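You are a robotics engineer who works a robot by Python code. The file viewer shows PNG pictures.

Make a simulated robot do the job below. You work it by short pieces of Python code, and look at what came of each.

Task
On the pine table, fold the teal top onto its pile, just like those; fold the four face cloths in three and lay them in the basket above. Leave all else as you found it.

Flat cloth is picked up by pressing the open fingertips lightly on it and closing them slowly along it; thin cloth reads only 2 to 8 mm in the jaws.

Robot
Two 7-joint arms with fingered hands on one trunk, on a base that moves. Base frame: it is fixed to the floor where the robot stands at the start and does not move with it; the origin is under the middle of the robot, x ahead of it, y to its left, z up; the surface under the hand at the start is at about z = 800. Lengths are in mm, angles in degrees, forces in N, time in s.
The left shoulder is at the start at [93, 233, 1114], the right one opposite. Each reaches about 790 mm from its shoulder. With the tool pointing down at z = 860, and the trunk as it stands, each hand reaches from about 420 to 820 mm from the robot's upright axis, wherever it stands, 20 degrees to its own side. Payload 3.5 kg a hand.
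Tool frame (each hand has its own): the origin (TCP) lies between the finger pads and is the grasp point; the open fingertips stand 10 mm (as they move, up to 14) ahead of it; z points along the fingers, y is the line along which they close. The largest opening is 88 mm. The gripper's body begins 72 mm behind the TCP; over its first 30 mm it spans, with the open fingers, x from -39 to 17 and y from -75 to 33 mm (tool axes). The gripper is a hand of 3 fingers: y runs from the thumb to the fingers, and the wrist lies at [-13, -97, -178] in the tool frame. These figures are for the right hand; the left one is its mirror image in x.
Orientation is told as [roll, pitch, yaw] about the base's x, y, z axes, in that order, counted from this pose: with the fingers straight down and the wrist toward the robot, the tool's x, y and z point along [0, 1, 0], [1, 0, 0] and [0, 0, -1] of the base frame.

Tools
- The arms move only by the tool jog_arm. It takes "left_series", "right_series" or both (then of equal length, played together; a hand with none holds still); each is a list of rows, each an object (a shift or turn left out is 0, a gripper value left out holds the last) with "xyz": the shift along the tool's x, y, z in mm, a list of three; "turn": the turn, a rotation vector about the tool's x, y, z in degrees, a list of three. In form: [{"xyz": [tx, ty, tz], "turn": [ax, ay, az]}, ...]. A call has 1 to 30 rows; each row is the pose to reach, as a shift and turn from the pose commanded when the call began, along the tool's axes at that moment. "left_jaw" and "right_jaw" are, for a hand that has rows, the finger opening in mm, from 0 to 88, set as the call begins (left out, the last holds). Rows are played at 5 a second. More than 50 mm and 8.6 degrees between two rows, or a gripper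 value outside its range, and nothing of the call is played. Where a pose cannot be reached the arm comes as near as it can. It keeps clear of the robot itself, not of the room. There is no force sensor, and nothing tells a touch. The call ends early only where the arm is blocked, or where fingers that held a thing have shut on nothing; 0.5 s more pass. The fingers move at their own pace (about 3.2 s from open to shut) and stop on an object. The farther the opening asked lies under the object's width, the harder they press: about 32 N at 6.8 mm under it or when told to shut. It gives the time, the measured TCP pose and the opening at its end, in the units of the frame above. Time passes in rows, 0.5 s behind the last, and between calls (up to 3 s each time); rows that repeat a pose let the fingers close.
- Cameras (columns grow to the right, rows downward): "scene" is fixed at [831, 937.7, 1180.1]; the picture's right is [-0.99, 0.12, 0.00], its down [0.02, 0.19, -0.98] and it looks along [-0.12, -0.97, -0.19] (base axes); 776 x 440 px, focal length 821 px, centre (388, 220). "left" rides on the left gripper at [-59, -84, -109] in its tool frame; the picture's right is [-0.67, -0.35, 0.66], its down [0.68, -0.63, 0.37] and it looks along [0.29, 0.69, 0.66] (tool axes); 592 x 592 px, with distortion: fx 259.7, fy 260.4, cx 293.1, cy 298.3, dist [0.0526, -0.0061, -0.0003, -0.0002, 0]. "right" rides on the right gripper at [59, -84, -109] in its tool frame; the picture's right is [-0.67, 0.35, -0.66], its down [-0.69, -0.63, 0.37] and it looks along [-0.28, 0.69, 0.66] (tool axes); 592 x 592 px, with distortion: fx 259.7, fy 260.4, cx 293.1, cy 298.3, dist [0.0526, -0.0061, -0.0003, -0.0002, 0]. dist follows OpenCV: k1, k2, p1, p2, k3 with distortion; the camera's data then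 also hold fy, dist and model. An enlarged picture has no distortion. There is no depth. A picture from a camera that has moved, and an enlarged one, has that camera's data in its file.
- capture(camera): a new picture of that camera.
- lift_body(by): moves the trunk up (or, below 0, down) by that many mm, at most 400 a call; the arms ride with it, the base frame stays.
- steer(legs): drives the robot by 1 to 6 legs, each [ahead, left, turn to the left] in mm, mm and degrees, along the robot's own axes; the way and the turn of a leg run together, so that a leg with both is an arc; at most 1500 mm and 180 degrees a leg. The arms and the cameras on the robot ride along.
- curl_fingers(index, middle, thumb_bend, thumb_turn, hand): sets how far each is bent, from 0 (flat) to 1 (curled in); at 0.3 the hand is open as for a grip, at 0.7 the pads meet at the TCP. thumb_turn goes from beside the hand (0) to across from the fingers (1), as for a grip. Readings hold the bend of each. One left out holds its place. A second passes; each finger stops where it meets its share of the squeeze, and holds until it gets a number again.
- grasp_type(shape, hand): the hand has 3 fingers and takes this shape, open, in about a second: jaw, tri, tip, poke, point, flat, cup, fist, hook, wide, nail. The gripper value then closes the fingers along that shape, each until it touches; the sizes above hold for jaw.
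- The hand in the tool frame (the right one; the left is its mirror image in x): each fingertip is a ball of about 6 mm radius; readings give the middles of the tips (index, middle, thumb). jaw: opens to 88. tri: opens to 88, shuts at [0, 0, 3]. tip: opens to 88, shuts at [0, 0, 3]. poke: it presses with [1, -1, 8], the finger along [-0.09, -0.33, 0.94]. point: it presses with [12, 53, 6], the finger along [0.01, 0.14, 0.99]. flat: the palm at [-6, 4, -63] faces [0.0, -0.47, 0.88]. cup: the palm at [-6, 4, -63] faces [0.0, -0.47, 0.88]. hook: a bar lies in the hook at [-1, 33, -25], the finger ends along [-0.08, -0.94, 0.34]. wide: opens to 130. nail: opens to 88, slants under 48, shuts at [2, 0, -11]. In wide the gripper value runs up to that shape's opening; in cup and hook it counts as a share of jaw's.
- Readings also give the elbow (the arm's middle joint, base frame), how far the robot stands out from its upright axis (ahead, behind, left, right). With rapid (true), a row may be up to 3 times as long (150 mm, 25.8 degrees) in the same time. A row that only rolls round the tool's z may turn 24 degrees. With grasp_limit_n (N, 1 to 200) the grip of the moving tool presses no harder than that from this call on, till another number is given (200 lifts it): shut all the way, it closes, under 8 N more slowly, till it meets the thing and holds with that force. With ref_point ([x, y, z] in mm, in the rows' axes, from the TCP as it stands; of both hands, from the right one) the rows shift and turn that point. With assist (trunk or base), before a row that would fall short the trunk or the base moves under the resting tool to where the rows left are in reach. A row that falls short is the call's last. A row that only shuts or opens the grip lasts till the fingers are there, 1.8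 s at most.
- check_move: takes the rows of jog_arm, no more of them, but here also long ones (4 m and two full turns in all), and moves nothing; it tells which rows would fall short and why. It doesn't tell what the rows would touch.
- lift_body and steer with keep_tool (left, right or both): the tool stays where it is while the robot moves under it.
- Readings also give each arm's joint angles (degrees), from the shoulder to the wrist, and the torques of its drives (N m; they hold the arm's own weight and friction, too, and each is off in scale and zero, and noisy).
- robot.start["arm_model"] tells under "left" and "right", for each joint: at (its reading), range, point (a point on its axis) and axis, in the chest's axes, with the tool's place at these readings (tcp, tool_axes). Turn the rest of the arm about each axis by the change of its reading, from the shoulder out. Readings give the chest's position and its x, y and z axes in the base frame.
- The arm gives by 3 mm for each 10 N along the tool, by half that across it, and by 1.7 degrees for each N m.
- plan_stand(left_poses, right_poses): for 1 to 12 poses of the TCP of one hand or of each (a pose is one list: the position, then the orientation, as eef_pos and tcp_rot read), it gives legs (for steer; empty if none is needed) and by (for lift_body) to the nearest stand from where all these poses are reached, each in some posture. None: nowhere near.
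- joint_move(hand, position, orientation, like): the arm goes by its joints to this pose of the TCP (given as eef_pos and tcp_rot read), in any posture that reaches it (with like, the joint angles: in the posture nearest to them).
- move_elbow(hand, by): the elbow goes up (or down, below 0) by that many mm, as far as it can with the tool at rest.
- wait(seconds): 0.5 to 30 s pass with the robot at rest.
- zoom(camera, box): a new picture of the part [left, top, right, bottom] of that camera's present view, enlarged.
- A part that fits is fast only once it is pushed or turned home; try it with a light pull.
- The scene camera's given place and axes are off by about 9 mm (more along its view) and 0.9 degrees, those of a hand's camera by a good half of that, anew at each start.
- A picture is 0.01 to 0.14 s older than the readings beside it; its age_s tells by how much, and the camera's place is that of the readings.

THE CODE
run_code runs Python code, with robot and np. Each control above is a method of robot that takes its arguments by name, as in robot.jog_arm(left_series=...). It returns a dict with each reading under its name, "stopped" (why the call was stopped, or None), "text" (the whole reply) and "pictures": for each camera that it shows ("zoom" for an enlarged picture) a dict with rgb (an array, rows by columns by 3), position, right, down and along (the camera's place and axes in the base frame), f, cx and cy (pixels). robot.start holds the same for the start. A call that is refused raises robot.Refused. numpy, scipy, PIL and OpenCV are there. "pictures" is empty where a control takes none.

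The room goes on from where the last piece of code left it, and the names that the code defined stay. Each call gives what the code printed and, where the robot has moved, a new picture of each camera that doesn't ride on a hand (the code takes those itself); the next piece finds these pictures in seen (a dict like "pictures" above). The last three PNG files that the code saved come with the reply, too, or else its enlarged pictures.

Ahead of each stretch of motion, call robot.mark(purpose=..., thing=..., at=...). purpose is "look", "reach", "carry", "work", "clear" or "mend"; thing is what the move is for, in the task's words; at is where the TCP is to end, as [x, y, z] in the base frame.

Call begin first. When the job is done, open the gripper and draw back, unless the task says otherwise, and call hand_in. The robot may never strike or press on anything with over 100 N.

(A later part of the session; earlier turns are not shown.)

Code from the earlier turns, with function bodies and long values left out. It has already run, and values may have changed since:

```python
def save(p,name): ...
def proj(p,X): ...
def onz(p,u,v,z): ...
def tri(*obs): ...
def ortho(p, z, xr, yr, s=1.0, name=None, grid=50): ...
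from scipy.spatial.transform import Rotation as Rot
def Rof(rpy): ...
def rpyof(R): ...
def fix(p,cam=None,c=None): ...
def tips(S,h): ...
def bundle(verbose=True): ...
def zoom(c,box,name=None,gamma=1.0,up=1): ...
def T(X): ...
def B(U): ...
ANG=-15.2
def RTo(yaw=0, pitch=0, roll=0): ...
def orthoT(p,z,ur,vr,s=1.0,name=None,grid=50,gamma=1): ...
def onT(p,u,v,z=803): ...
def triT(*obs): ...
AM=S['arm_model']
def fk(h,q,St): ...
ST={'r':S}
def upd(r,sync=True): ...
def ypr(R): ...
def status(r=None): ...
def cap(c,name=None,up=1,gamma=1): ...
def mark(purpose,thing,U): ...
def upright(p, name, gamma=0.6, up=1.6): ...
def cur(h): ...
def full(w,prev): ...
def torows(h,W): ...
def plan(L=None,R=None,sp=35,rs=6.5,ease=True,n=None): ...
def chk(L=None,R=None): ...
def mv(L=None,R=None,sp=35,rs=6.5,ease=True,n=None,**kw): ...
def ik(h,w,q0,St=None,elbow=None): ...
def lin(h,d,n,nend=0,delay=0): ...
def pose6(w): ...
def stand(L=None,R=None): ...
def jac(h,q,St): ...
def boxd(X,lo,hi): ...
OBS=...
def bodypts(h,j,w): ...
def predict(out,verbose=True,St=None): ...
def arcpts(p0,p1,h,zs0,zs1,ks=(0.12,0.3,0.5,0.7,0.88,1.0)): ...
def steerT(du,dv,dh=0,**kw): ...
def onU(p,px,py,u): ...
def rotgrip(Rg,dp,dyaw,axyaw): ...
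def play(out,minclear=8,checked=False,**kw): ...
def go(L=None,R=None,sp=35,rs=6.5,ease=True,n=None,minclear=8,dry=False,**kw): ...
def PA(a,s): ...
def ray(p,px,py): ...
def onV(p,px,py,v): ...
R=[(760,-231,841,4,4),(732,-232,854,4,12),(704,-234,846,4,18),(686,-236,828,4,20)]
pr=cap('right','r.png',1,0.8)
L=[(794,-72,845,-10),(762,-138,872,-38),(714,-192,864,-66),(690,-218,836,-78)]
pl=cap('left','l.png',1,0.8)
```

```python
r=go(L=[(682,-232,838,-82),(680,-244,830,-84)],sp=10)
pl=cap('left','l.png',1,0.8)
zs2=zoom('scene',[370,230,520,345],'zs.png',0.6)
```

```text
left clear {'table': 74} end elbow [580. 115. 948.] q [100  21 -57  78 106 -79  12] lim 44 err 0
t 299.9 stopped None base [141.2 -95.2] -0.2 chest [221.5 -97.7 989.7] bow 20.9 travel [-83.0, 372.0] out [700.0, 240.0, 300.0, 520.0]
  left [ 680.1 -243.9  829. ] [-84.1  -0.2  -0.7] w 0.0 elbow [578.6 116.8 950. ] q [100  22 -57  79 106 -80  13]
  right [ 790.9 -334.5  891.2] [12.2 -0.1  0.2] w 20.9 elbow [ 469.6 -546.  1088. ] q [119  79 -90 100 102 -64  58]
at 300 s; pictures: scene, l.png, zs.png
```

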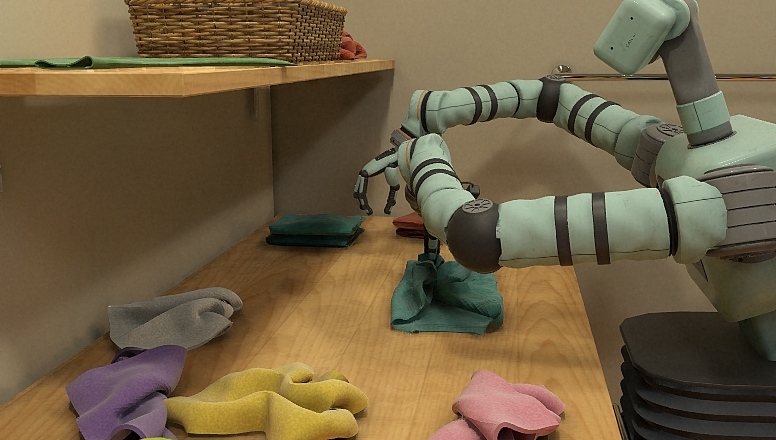

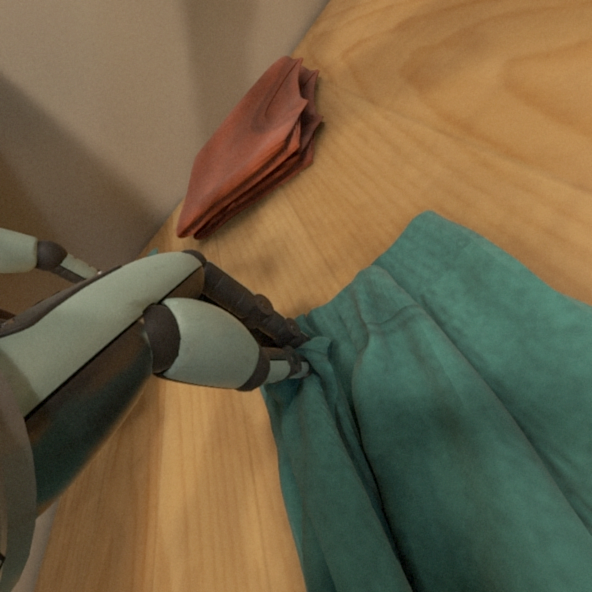

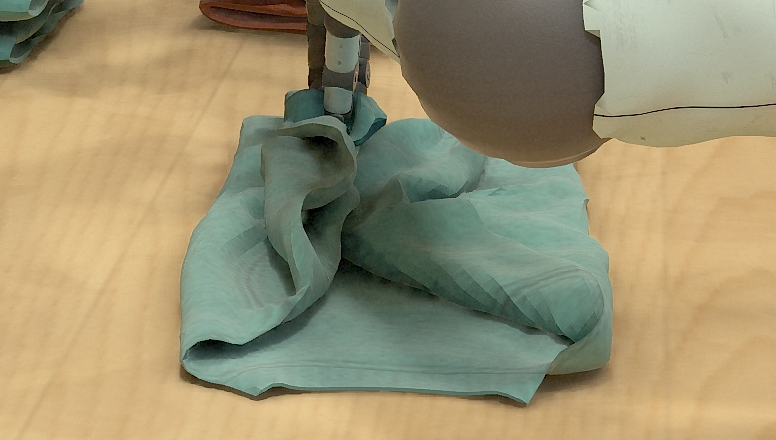

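```python
mark('clear','far sleeve of the teal top',[690,-60,930])
r=play({'left':lin('left',[0,-4,0],2,2)},lj=33,quiet=True)
r=go(L=[(680,-246,862,-84),(684,-170,915,-84),(690,-60,935,-84)],sp=[14,32,32])
pl=cap('left','l.png',1,0.8)
orthoT(pl,815,(500,860),(-330,130),2.2,'ol.png',gamma=0.7)
zs2=zoom('scene',[370,230,520,345],'zs.png',0.6)
```

```text
left clear {'shelf': 80, 'table': 82} end elbow [557. 262. 997.] q [ 99  51 -46  95 131 -94  11] lim 33 err 0
t 303.9 stopped None base [141.2 -95.2] -0.2 chest [221.4 -97.  989.7] bow 20.9 travel [-83.0, 372.0] out [700.0, 240.0, 430.0, 520.0]
  left [690.9 -60.1 934.5] [-84.1  -0.1  -0.6] w 33.3 elbow [554.3 263.5 999. ] q [ 99  51 -46  95 131 -94  11]
  right [ 791.  -334.3  891.1] [12.1 -0.1  0.2] w 20.9 elbow [ 469.6 -546.  1087. ] q [119  79 -90 100 102 -64  58]
at 304 s; pictures: scene, l.png, ol.png, zs.png
```

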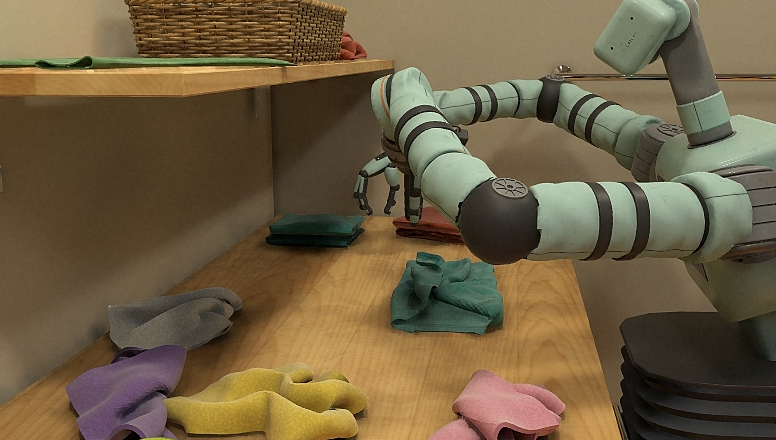

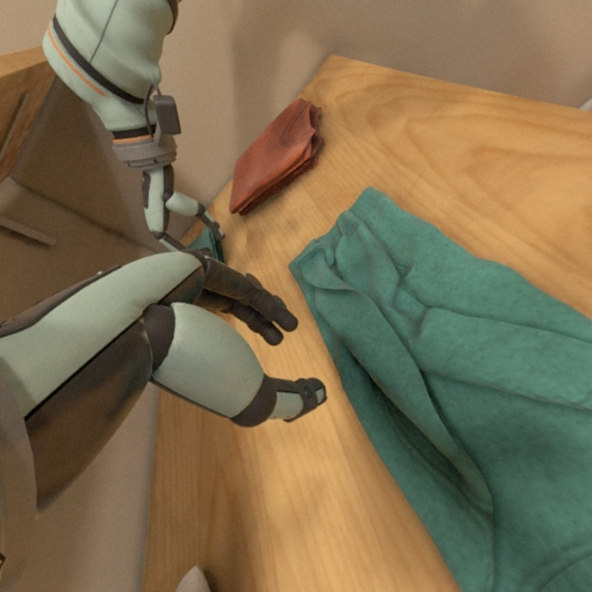

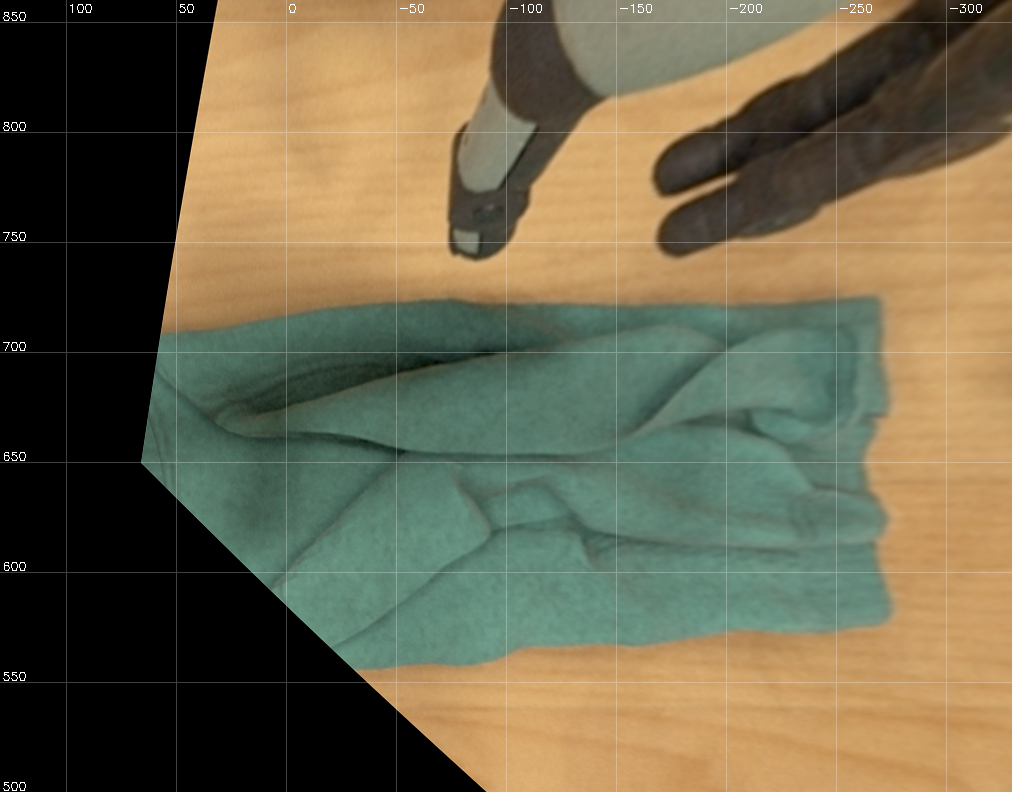

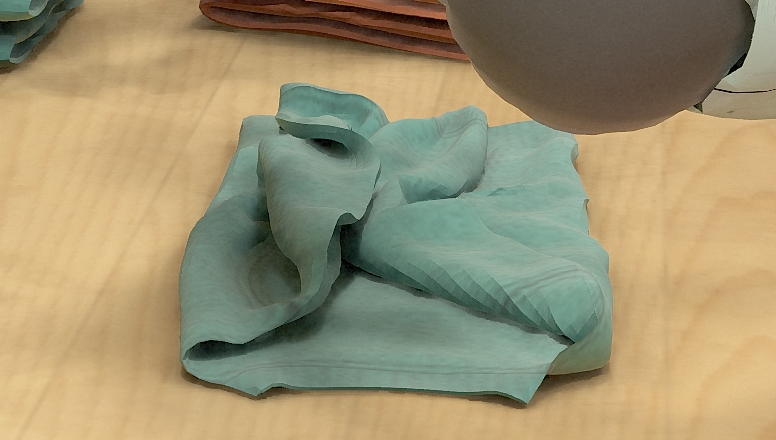

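```python
S0=ST['r']
def hypo(u0,v0,hd,S=None):
    S=S or S0
    x,y,h0=S['robot x, y, heading'];b0=np.array([x,y,0.])
    Rz=Rot.from_euler('z',hd+ANG-h0,degrees=True).as_matrix()
    b1=B([u0,v0,0])
    return {'chest position':b1+Rz@(np.array(S['chest position'])-b0),'chest axes':(Rz@np.array(S['chest axes']).T).T}
def ev(h,w,St,q0=None,elbow=None):
    q0=np.array(S0[h+'_joint angles'],float) if q0 is None else q0
    q,el,e=ik(h,np.array(w,float),q0,St,elbow)
    j,t,A=fk(h,q,St);Pn,rr=bodypts(h,j,np.array(w,float))
    cl={k:int((boxd(Pn,lo,hi)-rr).min()) for k,(lo,hi) in OBS.items()}
    return e,el.round(),{k:v for k,v in cl.items() if v<70},q.round().astype(int)
for u0,v0,hd in ((160,-165,0),(160,-220,0),(160,-260,0),(150,-200,-15),(150,-240,-15)):
    St=hypo(u0,v0,hd);print('base',u0,v0,hd)
    for p in (20,35,50):
        print('  L',p,ev('left',(862,-520,880,-50,p,0),St,elbow=1000))
    for p in (15,30):
        print('  R',p,ev('right',(988,-520,880,0,p,0),St,elbow=980))
print(AM['left']['range'])
```

```text
base 160 -165 0
  L 20 (61.2, array([ 515., -146.,  995.]), {}, array([123, -14, -87,  11, 108, -26,  12]))
  L 35 (40.3, array([ 516., -145.,  979.]), {}, array([120, -15, -89,  11, 100, -11,  11]))
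  L 50 (30.2, array([ 515., -143.,  958.]), {'table': 63}, array([110, -18, -38,  11,  28,   1,  20]))
  R 15 (0.0, array([ 565., -546.,  980.]), {'shelf': 66, 'back': 63}, array([ 94,  55, -47,  45,  80, -58,  26]))
  R 30 (0.0, array([ 534., -592.,  980.]), {'wall': 53}, array([ 90,  65, -61,  63,  62, -35,  46]))
base 160 -220 0
  L 20 (29.1, array([ 528., -187., 1000.]), {}, array([123, -11, -88,  11, 119, -32,   3]))
  L 35 (5.9, array([ 531., -184.,  983.]), {}, array([119, -11, -92,  11, 129, -15, -13]))
  L 50 (0.2, array([ 553., -153.,  980.]), {'table': 63}, array([ 118,   -4, -105,   28,  -46,  -14,  172]))
  R 15 (0.0, array([ 571., -591.,  980.]), {'wall': 54, 'shelf': 66, 'back': 63}, array([ 95,  53, -51,  51,  75, -60,  38]))
  R 30 (0.0, array([ 546., -632.,  980.]), {'wall': 12}, array([ 92,  62, -63,  68,  53, -41,  60]))
base 160 -260 0
  L 20 (8.0, array([ 539., -214., 1005.]), {}, array([122,  -7, -88,  11, 127, -37,  -3]))
  L 35 (0.0, array([ 578., -149., 1000.]), {}, array([117,   6, -87,  40,  73, -15,  38]))
  L 50 (0.0, array([ 583., -136., 1000.]), {'table': 63}, array([ 117,    9, -102,   48,  -30,  -21,  154]))
  R 15 (0.0, array([ 578., -617.,  980.]), {'wall': 28, 'shelf': 66, 'back': 63}, array([ 97,  50, -53,  54,  72, -62,  45]))
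  R 30 (0.0, array([ 556., -657.,  980.]), {'wall': -11, 'rail': 68}, array([ 94,  59, -64,  69,  50, -45,  67]))
base 150 -200 -15
  L 20 (0.0, array([ 609., -161., 1000.]), {}, array([113,  15, -69,  37,  83, -44,  29]))
  L 35 (0.0, array([ 630., -116., 1000.]), {}, array([112,  24, -84,  56,  46, -26,  69]))
  L 50 (0.0, array([ 633., -107., 1000.]), {'table': 63}, array([112,  25, -96,  61, -10, -30, 133]))
  R 15 (29.3, array([ 527., -495., 1005.]), {'shelf': 66, 'back': 63}, array([114,  21, -91,  11, 117, -39,  10]))
  R 30 (2.6, array([ 527., -497.,  990.]), {}, array([111,  21, -92,  11, 117, -23,   2]))
base 150 -240 -15
  L 20 (0.0, array([ 633., -145., 1000.]), {}, array([110,  26, -71,  54,  79, -45,  38]))
  L 35 (0.0, array([ 642., -110., 1000.]), {}, array([109,  32, -82,  67,  42, -29,  73]))
  L 50 (0.0, array([ 644., -103., 1000.]), {'table': 63}, array([110,  34, -93,  72, -10, -32, 130]))
  R 15 (26.7, array([ 529., -516., 1006.]), {'shelf': 66, 'back': 63}, array([115,  18, -91,  11, 113, -39,  16]))
  R 30 (0.0, array([ 528., -523.,  980.]), {}, array([105,  14, -16,  15,  38, -34,  11]))
[[-66.0, 170.0], [-23.0, 147.0], [-147.0, 147.0], [2.0, 144.0], [-164.0, 164.0], [-164.0, 164.0], [-172.0, 172.0]]
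at 304 s; pictures: none, as the robot has not moved
```

```python
zl=zoom('left',[270,180,592,592],'zl.png',0.65,up=1.5)
for nm,(px,py,z) in dict(farsh=(181,355,808),nearsh=(611,350,808),collarF=(257,398,803),collarN=(527,403,803),collarMid=(400,388,804)).items():
    print(nm,onT(zs2,px,py,z))
for px,py,v in ((300,290,20),(340,218,-40),(378,175,-100),(262,145,-170),(285,87,-245),(385,120,-245),(440,200,-65),(590,285,25),(420,120,-150)):
    print(px,py,onV(zs2,px,py,v))
o=orthoT(fix(zs2) if False else zs2,806,(520,760),(-60,130),4,'os.png',gamma=0.7)
```

```text
farsh [707.5  62.5 808. ]
nearsh [553.6  32.7 808. ]
collarF [676.4  90.  803. ]
collarN [582.1  80.4 803. ]
collarMid [627.2  74.5 804. ]
300 290 [669.   20.  821.1]
340 218 [659.9 -40.  832. ]
378 175 [ 650.2 -100.   833.3]
262 145 [ 706.2 -170.   825. ]
285 87 [ 704.8 -245.   832.5]
385 120 [ 659.  -245.   818.9]
440 200 [622.6 -65.  833.9]
590 285 [561.9  25.  829.9]
420 120 [ 636.8 -150.   844.1]
at 304 s; pictures: zl.png, os.png
```

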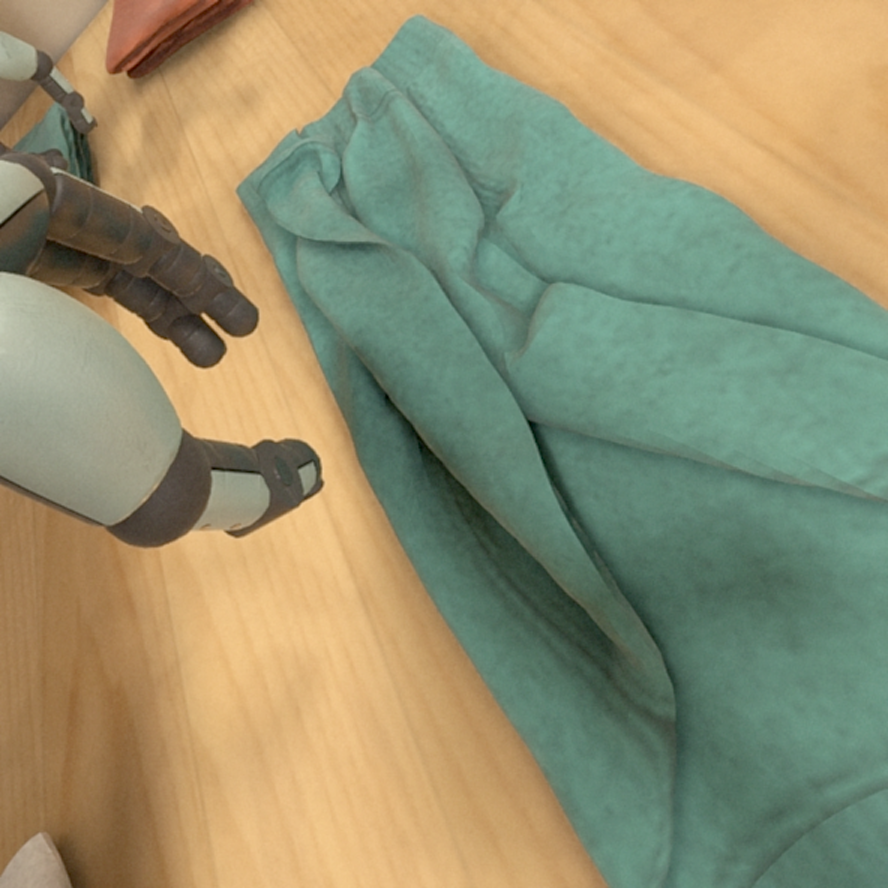

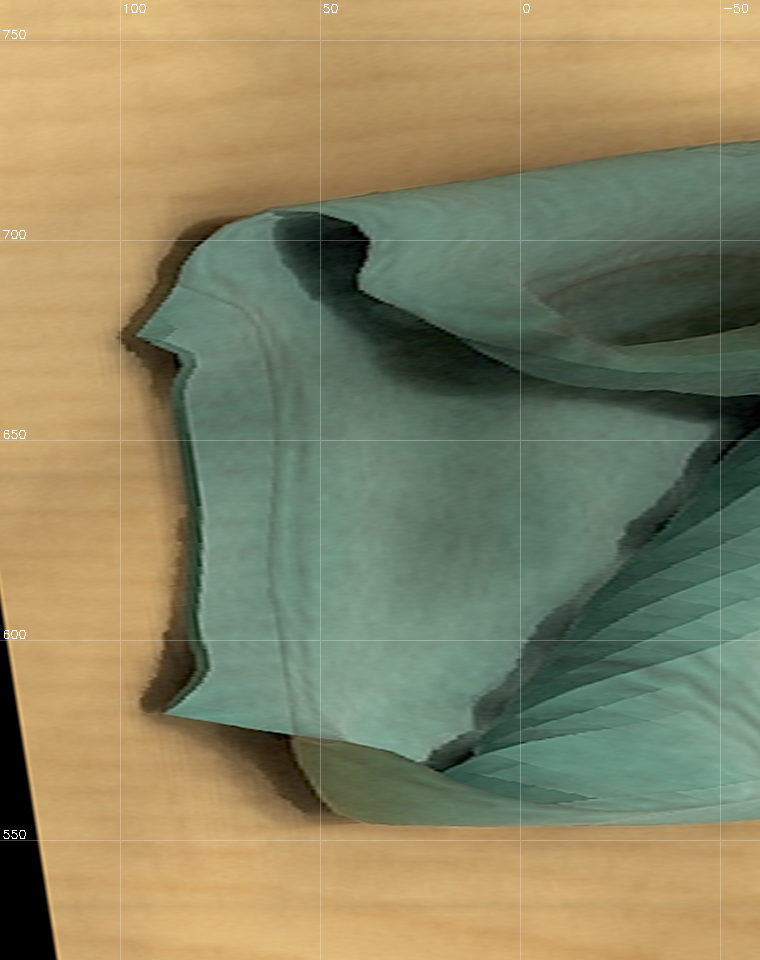

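```python
mark('reach','shoulders of the teal top',[576,38,810])
L=[(691,0,915,-85,3),(692,40,880,-86,6),(692,46,845,-86,7)]
R=[(715,-200,900,48,0),(610,-50,890,85,-5),(576,38,850,94,-7)]
o=go(L=L,R=R,sp=35,dry=True)
```

```text
left clear {'shelf': 81, 'table': 54} end elbow [492. 346. 925.] q [ 73  63 -34 100 133 -87 -13] lim 28 err 0
right clear {'wall': 100, 'rail': 29, 'shelf': 96, 'table': 90} end elbow [ 577. -321. 1063.] q [121  31 -81  98 120 -63  15] lim 33 err 0
at 304 s; pictures: scene
```

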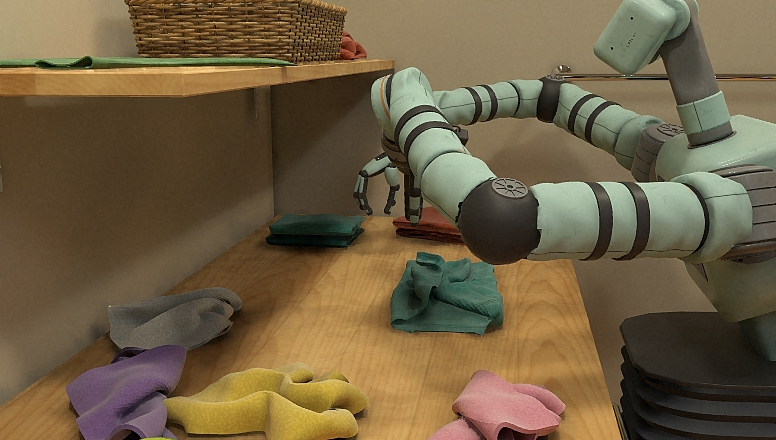

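```python
OBS['pink']=([490,250,800],[640,480,862]);OBS['yellow']=([700,230,800],[920,440,858])
upd(robot.move_elbow(hand='left',by=70));status()
r=go(L=L,R=R,sp=35,rj=33)
pl=cap('left','l.png',1,0.8);pr=cap('right','r.png',1,0.8)
zs2=zoom('scene',[370,240,520,345],'zs.png',0.6)
print([T(t).round() for t in tips(ST['r'],'left')],[T(t).round() for t in tips(ST['r'],'right')])
```

```text
t 305.0 stopped None base [141.2 -95.2] -0.2 chest [221.7 -96.8 988.8] bow 21.0 travel [-83.0, 372.0] out [700.0, 240.0, 440.0, 520.0]
  left [690.8 -59.7 934.8] [-84.1  -0.1  -0.7] w 33.3 elbow [ 536.1  277.2 1072. ] q [116  60 -72  96 140 -75  -3]
  right [ 791. -334.  891.] [12.2 -0.1  0.2] w 20.9 elbow [ 469.6 -546.  1087. ] q [119  79 -90 100 102 -64  58]
left clear {'shelf': 79, 'table': 93, 'pink': 76, 'yellow': 110} end elbow [ 487.  360. 1009.] q [ 93  74 -66 101 143 -67 -29] lim 18 err 0
right clear {'wall': 101, 'rail': 30, 'shelf': 95, 'table': 90} end elbow [ 578. -321. 1062.] q [121  31 -81  98 121 -63  15] lim 33 err 0
t 309.4 stopped None base [141.2 -95.2] -0.2 chest [221.4 -95.2 989.4] bow 20.9 travel [-83.0, 372.0] out [620.0, 240.0, 520.0, 300.0]
  left [692.1  45.7 844.5] [-86.    7.   -0.6] w 33.3 elbow [ 483.7  359.4 1011. ] q [ 93  75 -65 102 143 -66 -28]
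  right [577.2  39.4 850.2] [93.9 -6.9  0. ] w 32.8 elbow [ 574.4 -321.6 1065. ] q [122  31 -80  98 120 -63  16]
[array([688.,  23., 844.]), array([703.,  23., 844.]), array([690.,  69., 840.])] [array([571.,  62., 845.]), array([585.,  62., 844.]), array([578.,  16., 851.])]
at 309 s; pictures: scene, l.png, r.png, zs.png
```

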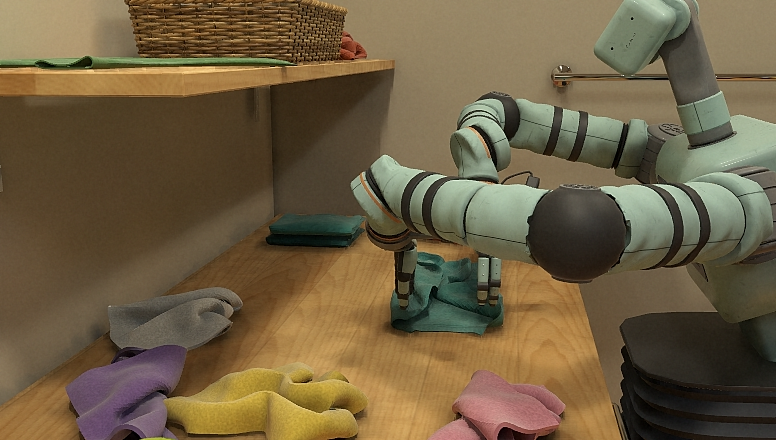

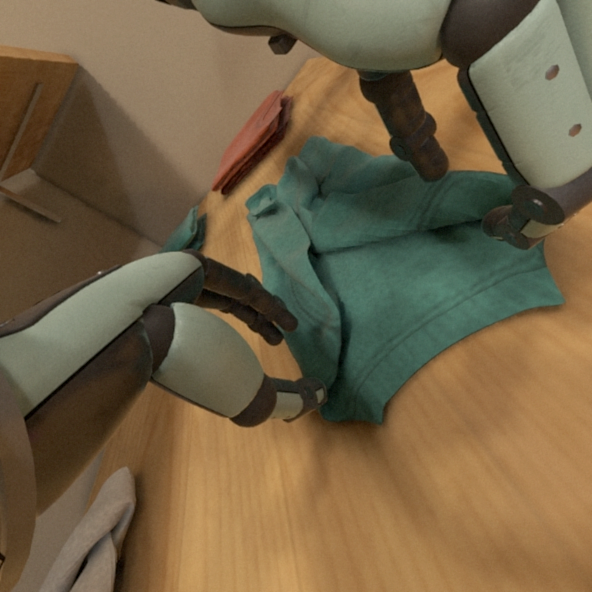

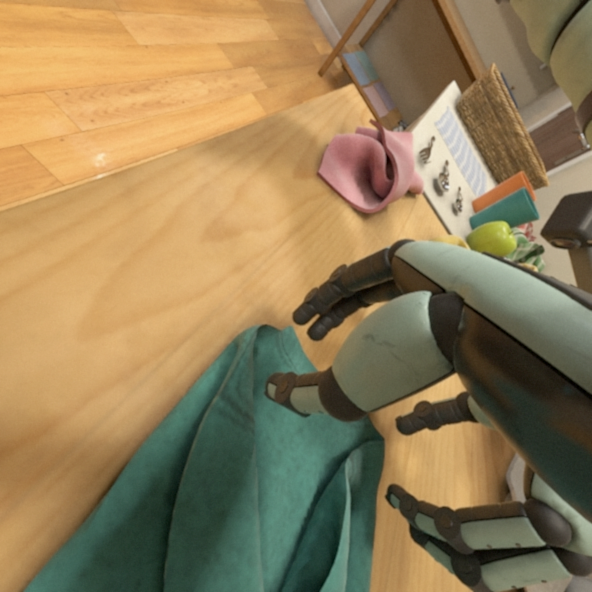

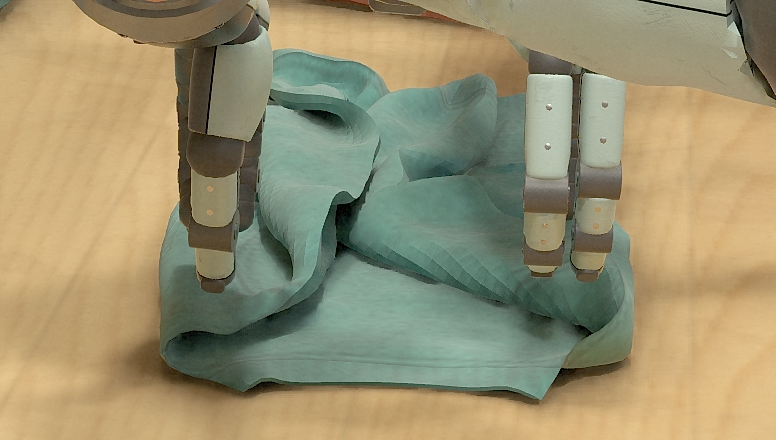

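```python
r=go(L=[(691,46,822),(691,46,810.5)],R=[(577,38,822),(577,38,810)],sp=[16,8],quiet=True)
mark('work','collar half of the teal top',[704,-205,836])
r=play({'left':lin('left',[1,-16,0],6,4),'right':lin('right',[1,-16,0],6,4)},lj=0,rj=0,lim=16,quiet=True)
r=go(L=[(692,24,842)],R=[(578,16,842)],sp=12)
pl=cap('left','l.png',1,0.8);pr=cap('right','r.png',1,0.8)
zs2=zoom('scene',[370,240,520,345],'zs.png',0.6)
```

```text
left clear {'table': 59, 'pink': 60, 'yellow': 82} end elbow [488. 361. 992.] q [ 89  73 -66 101 140 -63 -31] lim 22 err 0
right clear {'table': 50} end elbow [ 582. -320. 1038.] q [117  30 -83  98 114 -60  15] lim 45 err 0
left clear {'table': 68, 'pink': 61, 'yellow': 93} end elbow [ 498.  349. 1004.] q [ 94  71 -66 101 140 -65 -26] lim 24 err 0
right clear {'table': 60} end elbow [ 576. -343. 1056.] q [119  35 -81 102 119 -63  14] lim 42 err 0
t 314.8 stopped None base [141.2 -95.2] -0.2 chest [222.3 -95.3 987.5] bow 21.1 travel [-83.0, 372.0] out [620.0, 240.0, 510.0, 310.0]
  left [691.9  24.3 841.9] [-86.    7.   -0.6] w 0.0 elbow [ 494.6  349.9 1009. ] q [ 95  72 -67 102 140 -64 -26]
  right [579.   16.9 841.8] [93.9 -6.9 -0.1] w 0.0 elbow [ 575.1 -343.1 1063. ] q [121  35 -82 102 119 -62  15]
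at 315 s; pictures: scene, l.png, r.png, zs.png
```

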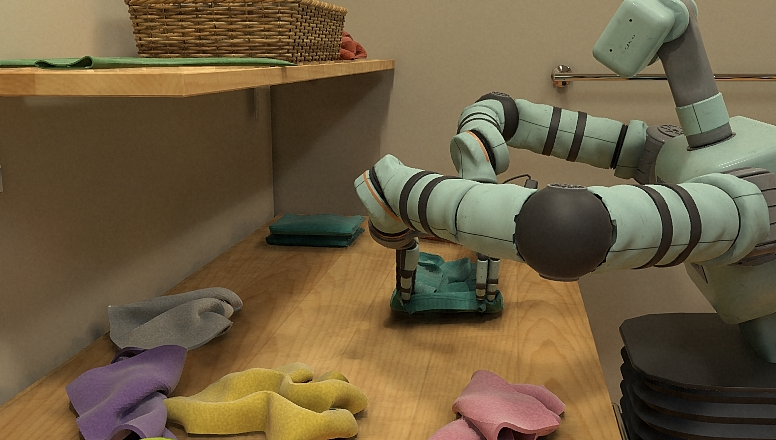

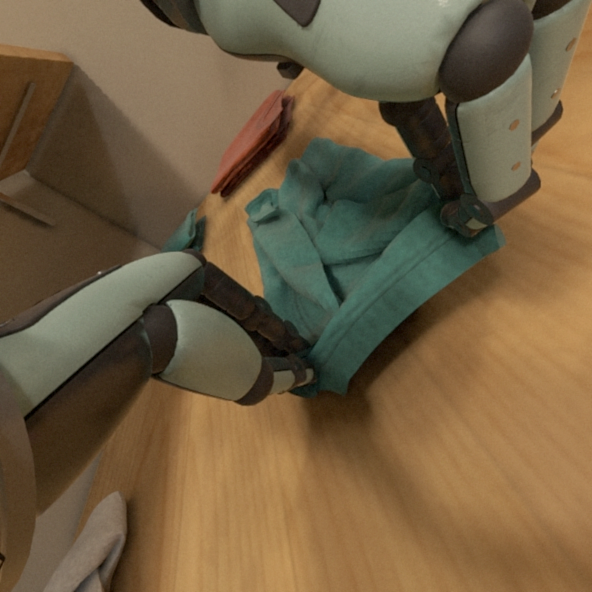

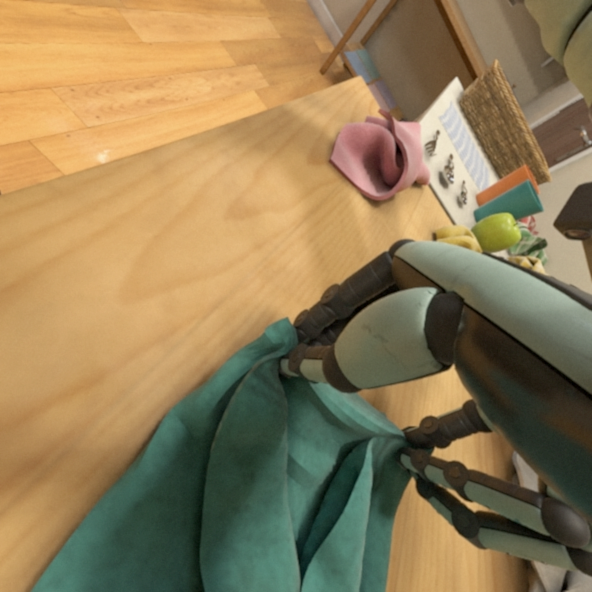

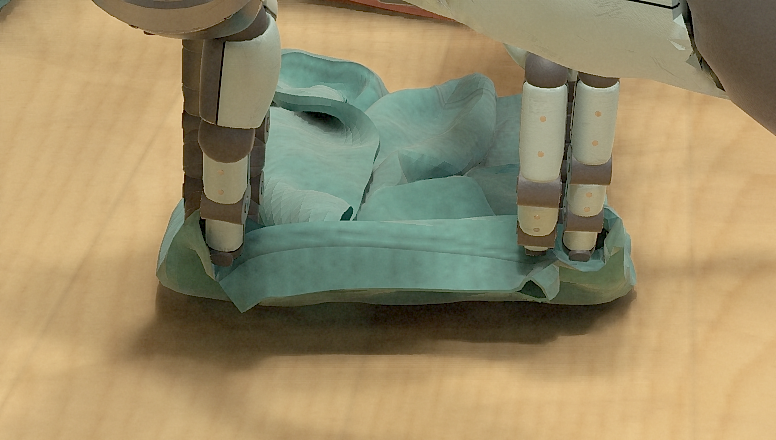

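```python
L=[(694,-8,888),(699,-90,920),(704,-172,892),(706,-208,842)]
R=[(580,-16,888),(586,-98,920),(592,-180,892),(594,-216,842)]
r=go(L=L,R=R,sp=22)
pl=cap('left','l.png',1,0.8);pr=cap('right','r.png',1,0.8)
zs2=zoom('scene',[370,220,520,325],'zs.png',0.6)
```

```text
left clear {'shelf': 78, 'table': 90, 'pink': 80} end elbow [ 584.  168. 1009.] q [110  35 -76  80 125 -56  -8] lim 22 err 0
right clear {'wall': 99, 'rail': 45, 'table': 82} end elbow [ 484. -546. 1047.] q [105  77 -75 122 133 -69 -10] lim 21 err 0
t 319.0 stopped None base [141.2 -95.2] -0.2 chest [221.6 -97.  988.9] bow 20.9 travel [-83.0, 372.0] out [630.0, 240.0, 320.0, 520.0]
  left [ 706.1 -208.8  841.6] [-85.9   6.9  -0.6] w 0.0 elbow [ 580.2  168.  1014. ] q [110  35 -76  81 125 -55  -8]
  right [ 594.6 -214.9  842.4] [93.8 -6.8  0. ] w 0.0 elbow [ 482.2 -546.7 1049. ] q [105  76 -74 123 132 -69  -9]
at 320 s; pictures: scene, l.png, r.png, zs.png
```

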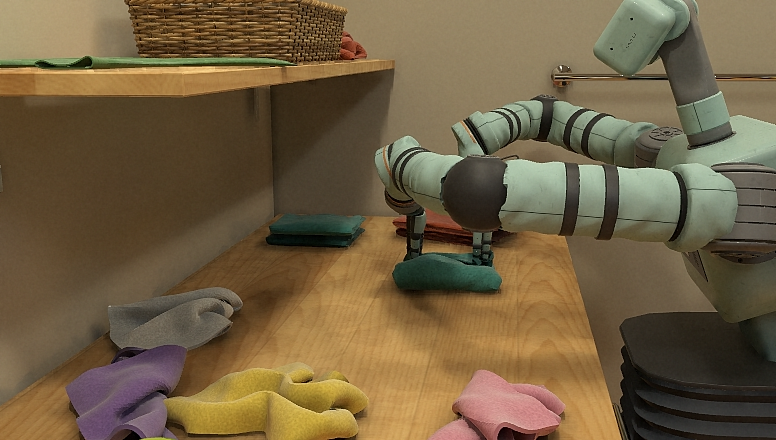

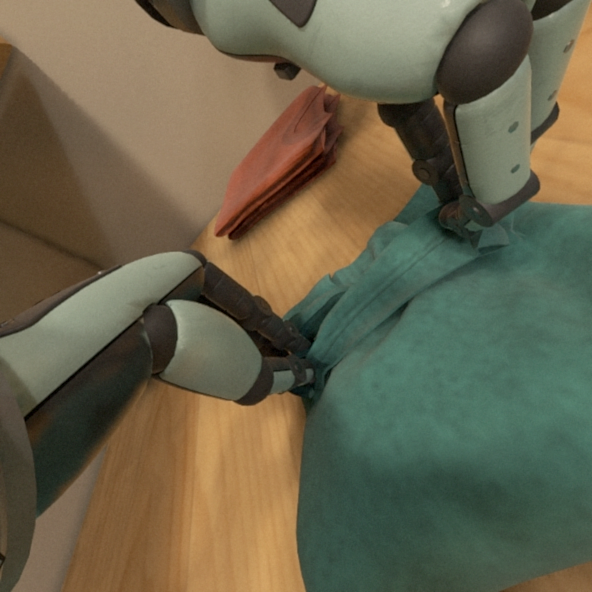

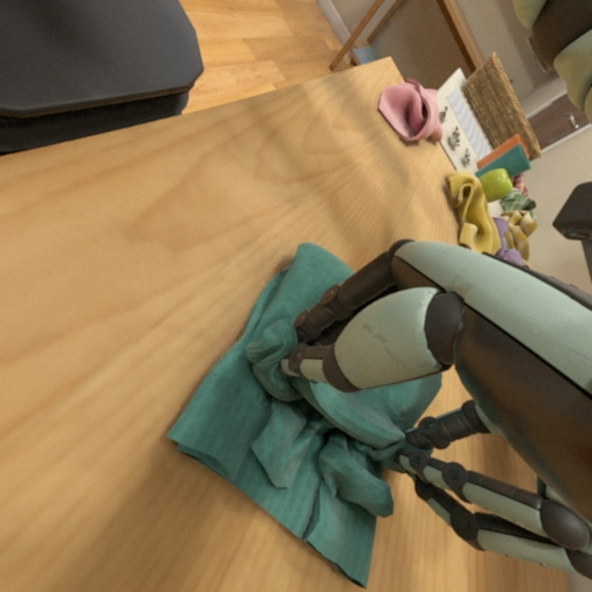

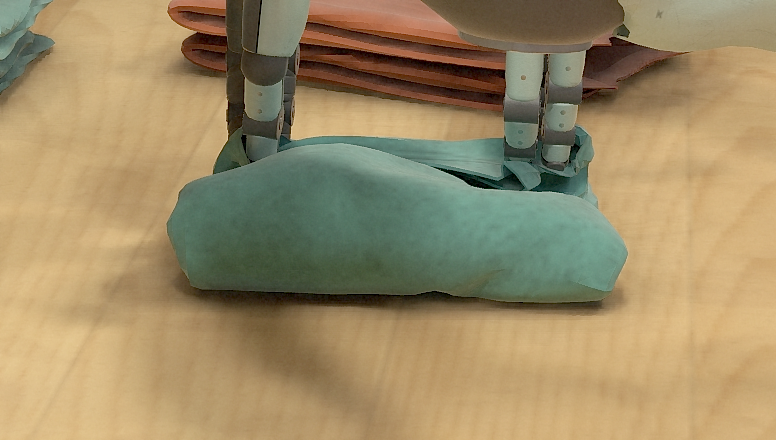

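```python
for nm,(px,py,z) in dict(b1=(192,289,803),b2=(400,293,803),b3=(605,301,803),s1=(167,230,824),s2=(628,255,820)).items():
    print(nm,onT(zs2,px,py,z))
print('hem',onT(pr,168,436,806),onT(pr,366,586,806),onT(pr,178,449,802),'fold near',onT(pr,303,243,820))
orthoT(pl,835,(520,800),(-330,0),3,'ol.png',gamma=0.7)
orthoT(pr,812,(520,800),(-330,0),3,'or.png',gamma=0.7)
```

```text
b1 [ 722.2 -118.9  803. ]
b2 [ 643.1 -126.   803. ]
b3 [ 565.7 -127.5  803. ]
s1 [ 732.9 -125.8  824. ]
s2 [ 557.6 -132.5  820. ]
hem [ 578.1 -278.3  806. ] [ 738.2 -272.   806. ] [ 587.4 -279.6  802. ] fold near [ 560.5 -128.8  820. ]
at 320 s; pictures: ol.png, or.png
```

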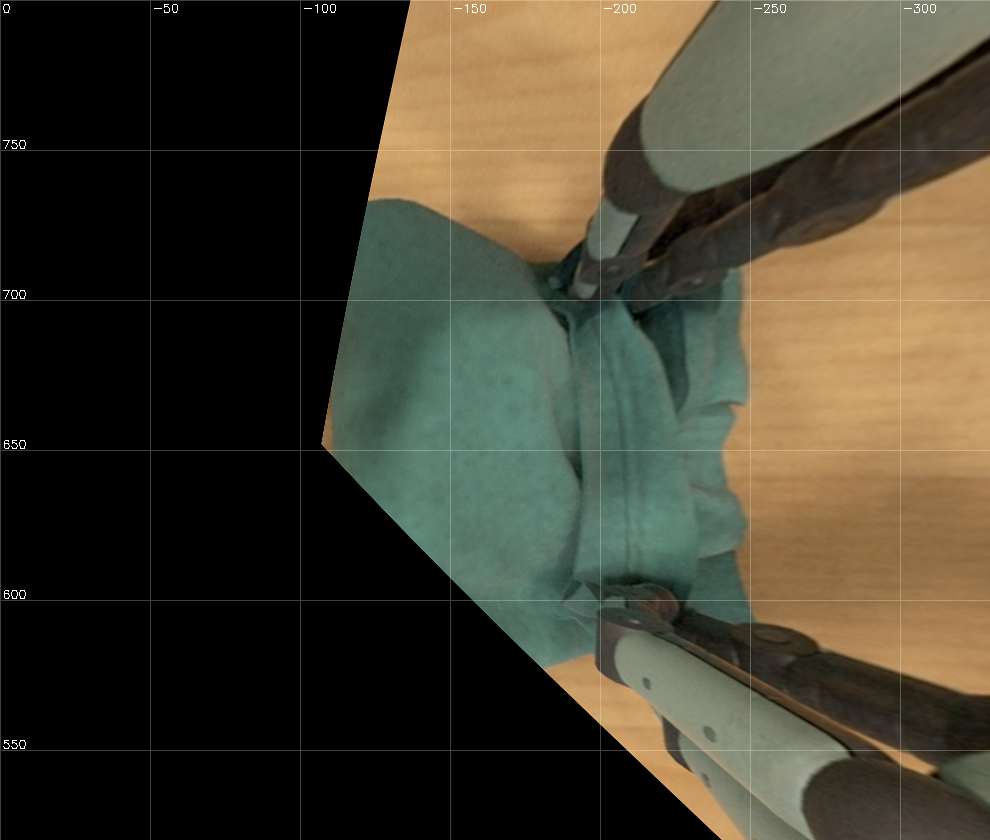

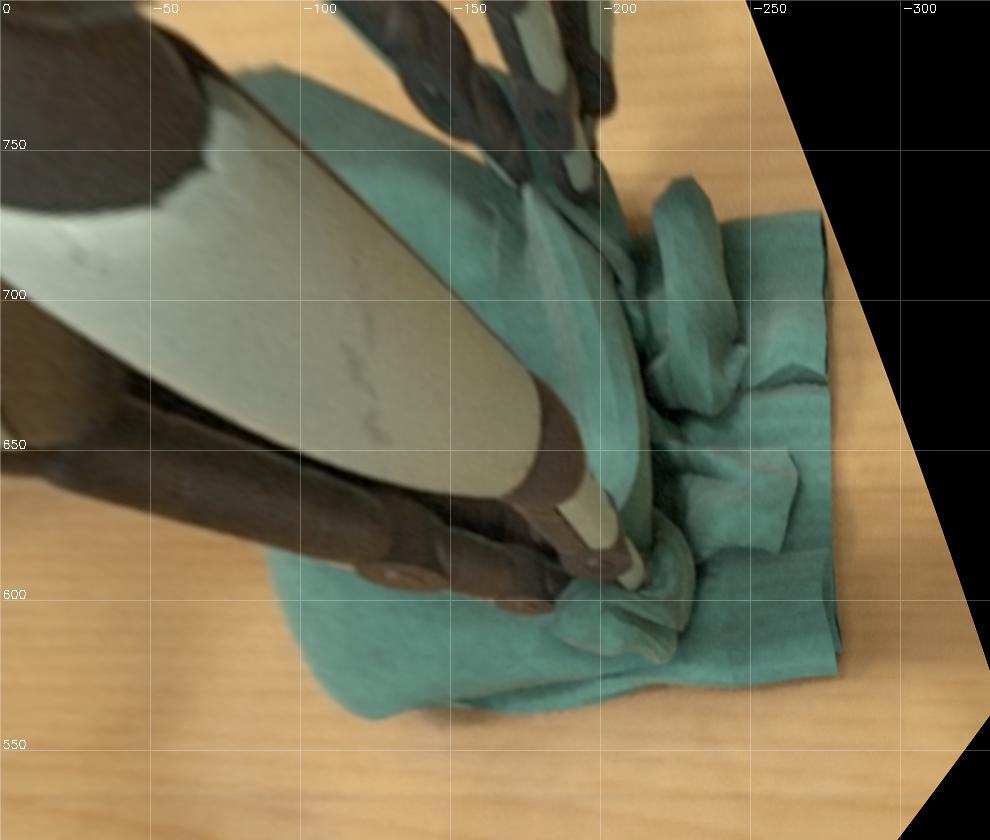

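```python
mark('clear','collar half of the teal top',[706,-262,880])
r=go(L=[(706,-210,834)],R=[(594,-218,834)],sp=8,quiet=True)
r=play({'left':lin('left',[0,-17,0],5,1),'right':lin('right',[0,-17,0],5,1)},lj=33,rj=33,quiet=True)
r=go(L=[(707,-250,840),(707,-262,880)],R=[(595,-258,840),(595,-268,880)],sp=[10,16])
pl=cap('left','l.png',1,0.8);pr=cap('right','r.png',1,0.8)
zs2=zoom('scene',[370,220,520,325],'zs.png',0.6)
```

```text
left clear {'table': 82, 'pink': 96} end elbow [ 583.  165. 1006.] q [109  34 -76  80 124 -55  -9] lim 39 err 0
right clear {'wall': 97, 'rail': 46, 'table': 74} end elbow [ 485. -548. 1043.] q [104  76 -75 122 132 -68 -11] lim 21 err 0
left clear {'shelf': 95, 'table': 83, 'pink': 109} end elbow [ 582.  112. 1029.] q [116  26 -74  69 128 -60  -7] lim 35 err 0
right clear {'wall': 70, 'rail': 12, 'table': 74} end elbow [ 445. -574. 1063.] q [106  86 -71 121 145 -77 -17] lim 19 err 0
t 324.3 stopped None base [141.2 -95.2] -0.2 chest [221.2 -97.7 989. ] bow 20.9 travel [-83.0, 372.0] out [630.0, 240.0, 300.0, 550.0]
  left [ 707.1 -262.8  880.3] [-86.    6.9  -0.6] w 31.3 elbow [ 579.7  112.9 1030. ] q [116  26 -74  70 127 -60  -6]
  right [ 595.  -267.6  880.4] [93.8 -6.8 -0.1] w 34.5 elbow [ 442.3 -575.2 1063. ] q [106  86 -70 122 144 -77 -16]
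at 325 s; pictures: scene, l.png, r.png, zs.png
```

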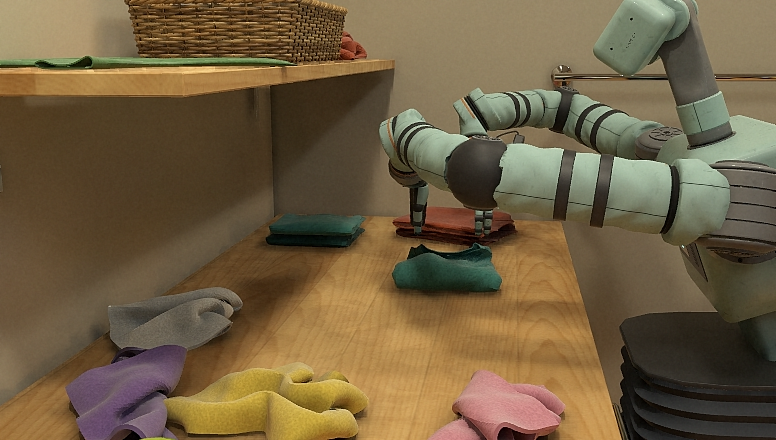

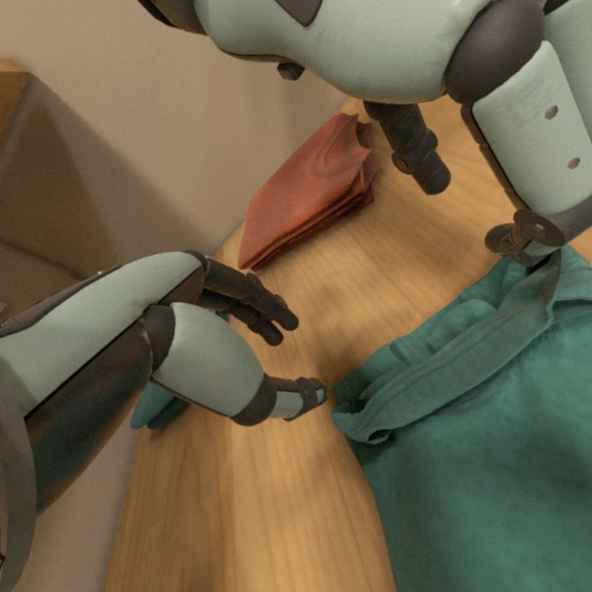

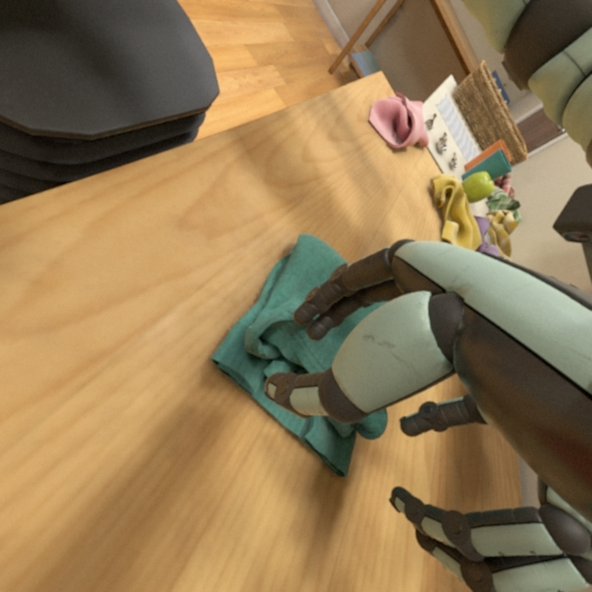

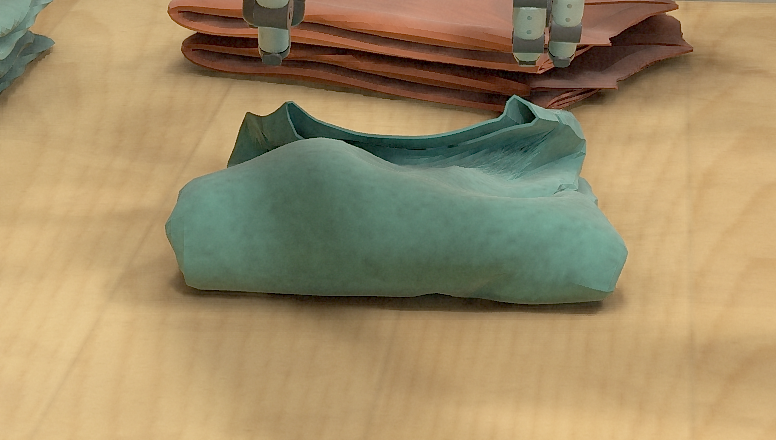

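```python
zl=zoom('left',[320,220,592,492],'zl.png',0.6,up=1.5)
print(triT((zs2,290,100),(pl,380,441)))
print(triT((zs2,515,96),(pl,551,318)))
orthoT(pl,830,(520,800),(-330,-50),3,'ol.png',gamma=0.7)
for px,py,v in ((320,139,-160),(400,168,-190),(500,180,-190),(560,196,-150),(400,135,-225),(247,113,-225),(580,125,-235)):
    print(px,py,onV(zs2,px,py,v))
```

```text
(array([ 692.8, -209.8,  856.1]), [2.3, 2.3])
(array([ 607.3, -216.2,  859.8]), [2.5, 2.5])
320 139 [ 677.8 -160.   853.7]
400 168 [ 648.7 -190.   835.6]
500 180 [ 609.  -190.   832.3]
560 196 [ 584.2 -150.   837.3]
400 135 [ 651.5 -225.   840.4]
247 113 [ 714.3 -225.   847.2]
580 125 [ 579.1 -235.   845. ]
at 325 s; pictures: zl.png, ol.png
```

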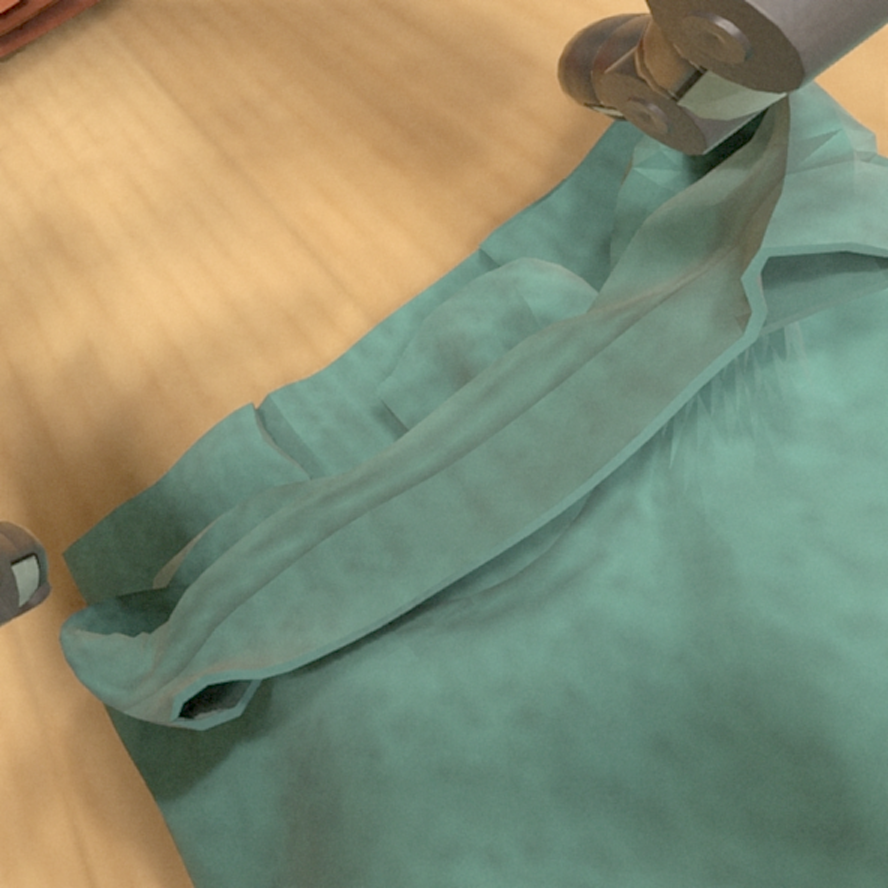

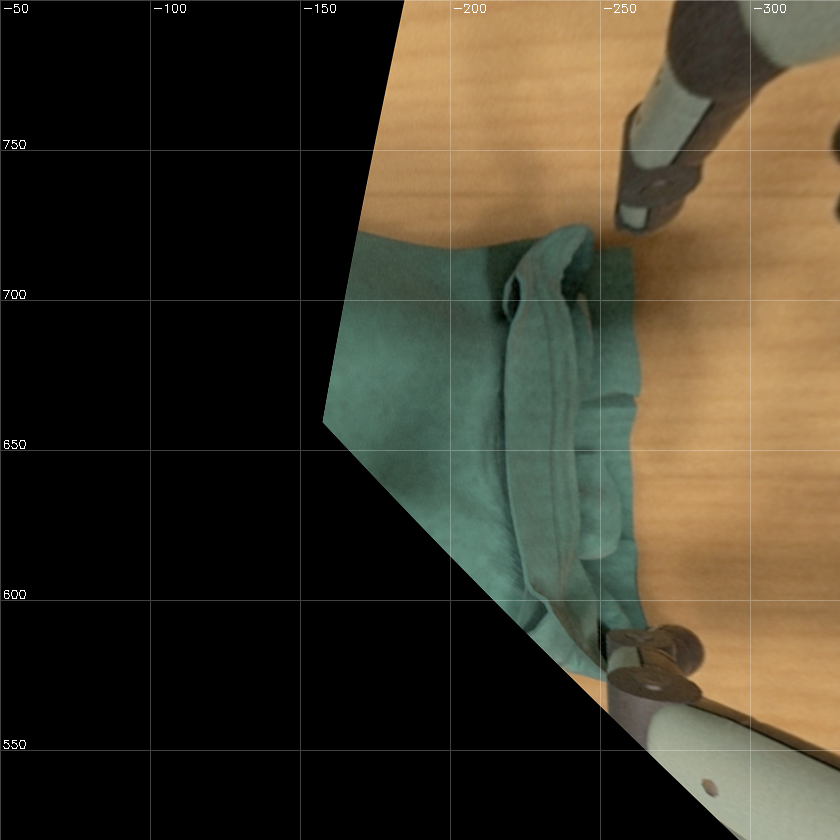

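```python
mark('work','collar of the teal top',[698,-274,828])
L=[(699,-225,882,-86,3),(698,-186,872,-86,0),(698,-192,848,-86,0)]
R=[(597,-230,882,94,-5),(599,-192,872,94,-3),(599,-197,841,94,-3)]
r=go(L=L,R=R,sp=[22,18,12],lj=4,rj=4,quiet=True)
L=[(698,-234,839),(698,-272,828)]
R=[(599,-240,832),(599,-277,823)]
r=go(L=L,R=R,sp=11)
pl=cap('left','l.png',1,0.8);pr=cap('right','r.png',1,0.8)
zs2=zoom('scene',[370,220,520,325],'zs.png',0.6)
```

```text
left clear {'shelf': 94, 'table': 92, 'pink': 115} end elbow [ 581.  165. 1028.] q [113  36 -77  81 126 -63  -3] lim 34 err 0
right clear {'wall': 76, 'rail': 18, 'table': 84} end elbow [ 493. -542. 1036.] q [102  74 -72 121 132 -66 -11] lim 20 err 0
left clear {'shelf': 114, 'table': 72, 'pink': 118} end elbow [ 580.   84. 1015.] q [116  20 -79  66 126 -61  -4] lim 37 err 0
right clear {'wall': 60, 'rail': 23, 'table': 66} end elbow [ 438. -585. 1036.] q [ 95  87 -71 121 139 -67 -27] lim 22 err 0
t 329.8 stopped None base [141.2 -95.2] -0.2 chest [221.8 -97.8 988.2] bow 21.0 travel [-83.0, 372.0] out [620.0, 240.0, 300.0, 560.0]
  left [ 698.8 -272.9  827.5] [-85.8  -0.   -0.6] w 2.6 elbow [ 577.8   85.5 1019. ] q [116  21 -79  67 125 -61  -3]
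  right [ 598.7 -275.9  822.7] [94.  -3.   0.2] w 4.6 elbow [ 435.7 -585.2 1036. ] q [ 95  87 -70 122 139 -68 -26]
at 330 s; pictures: scene, l.png, r.png, zs.png
```

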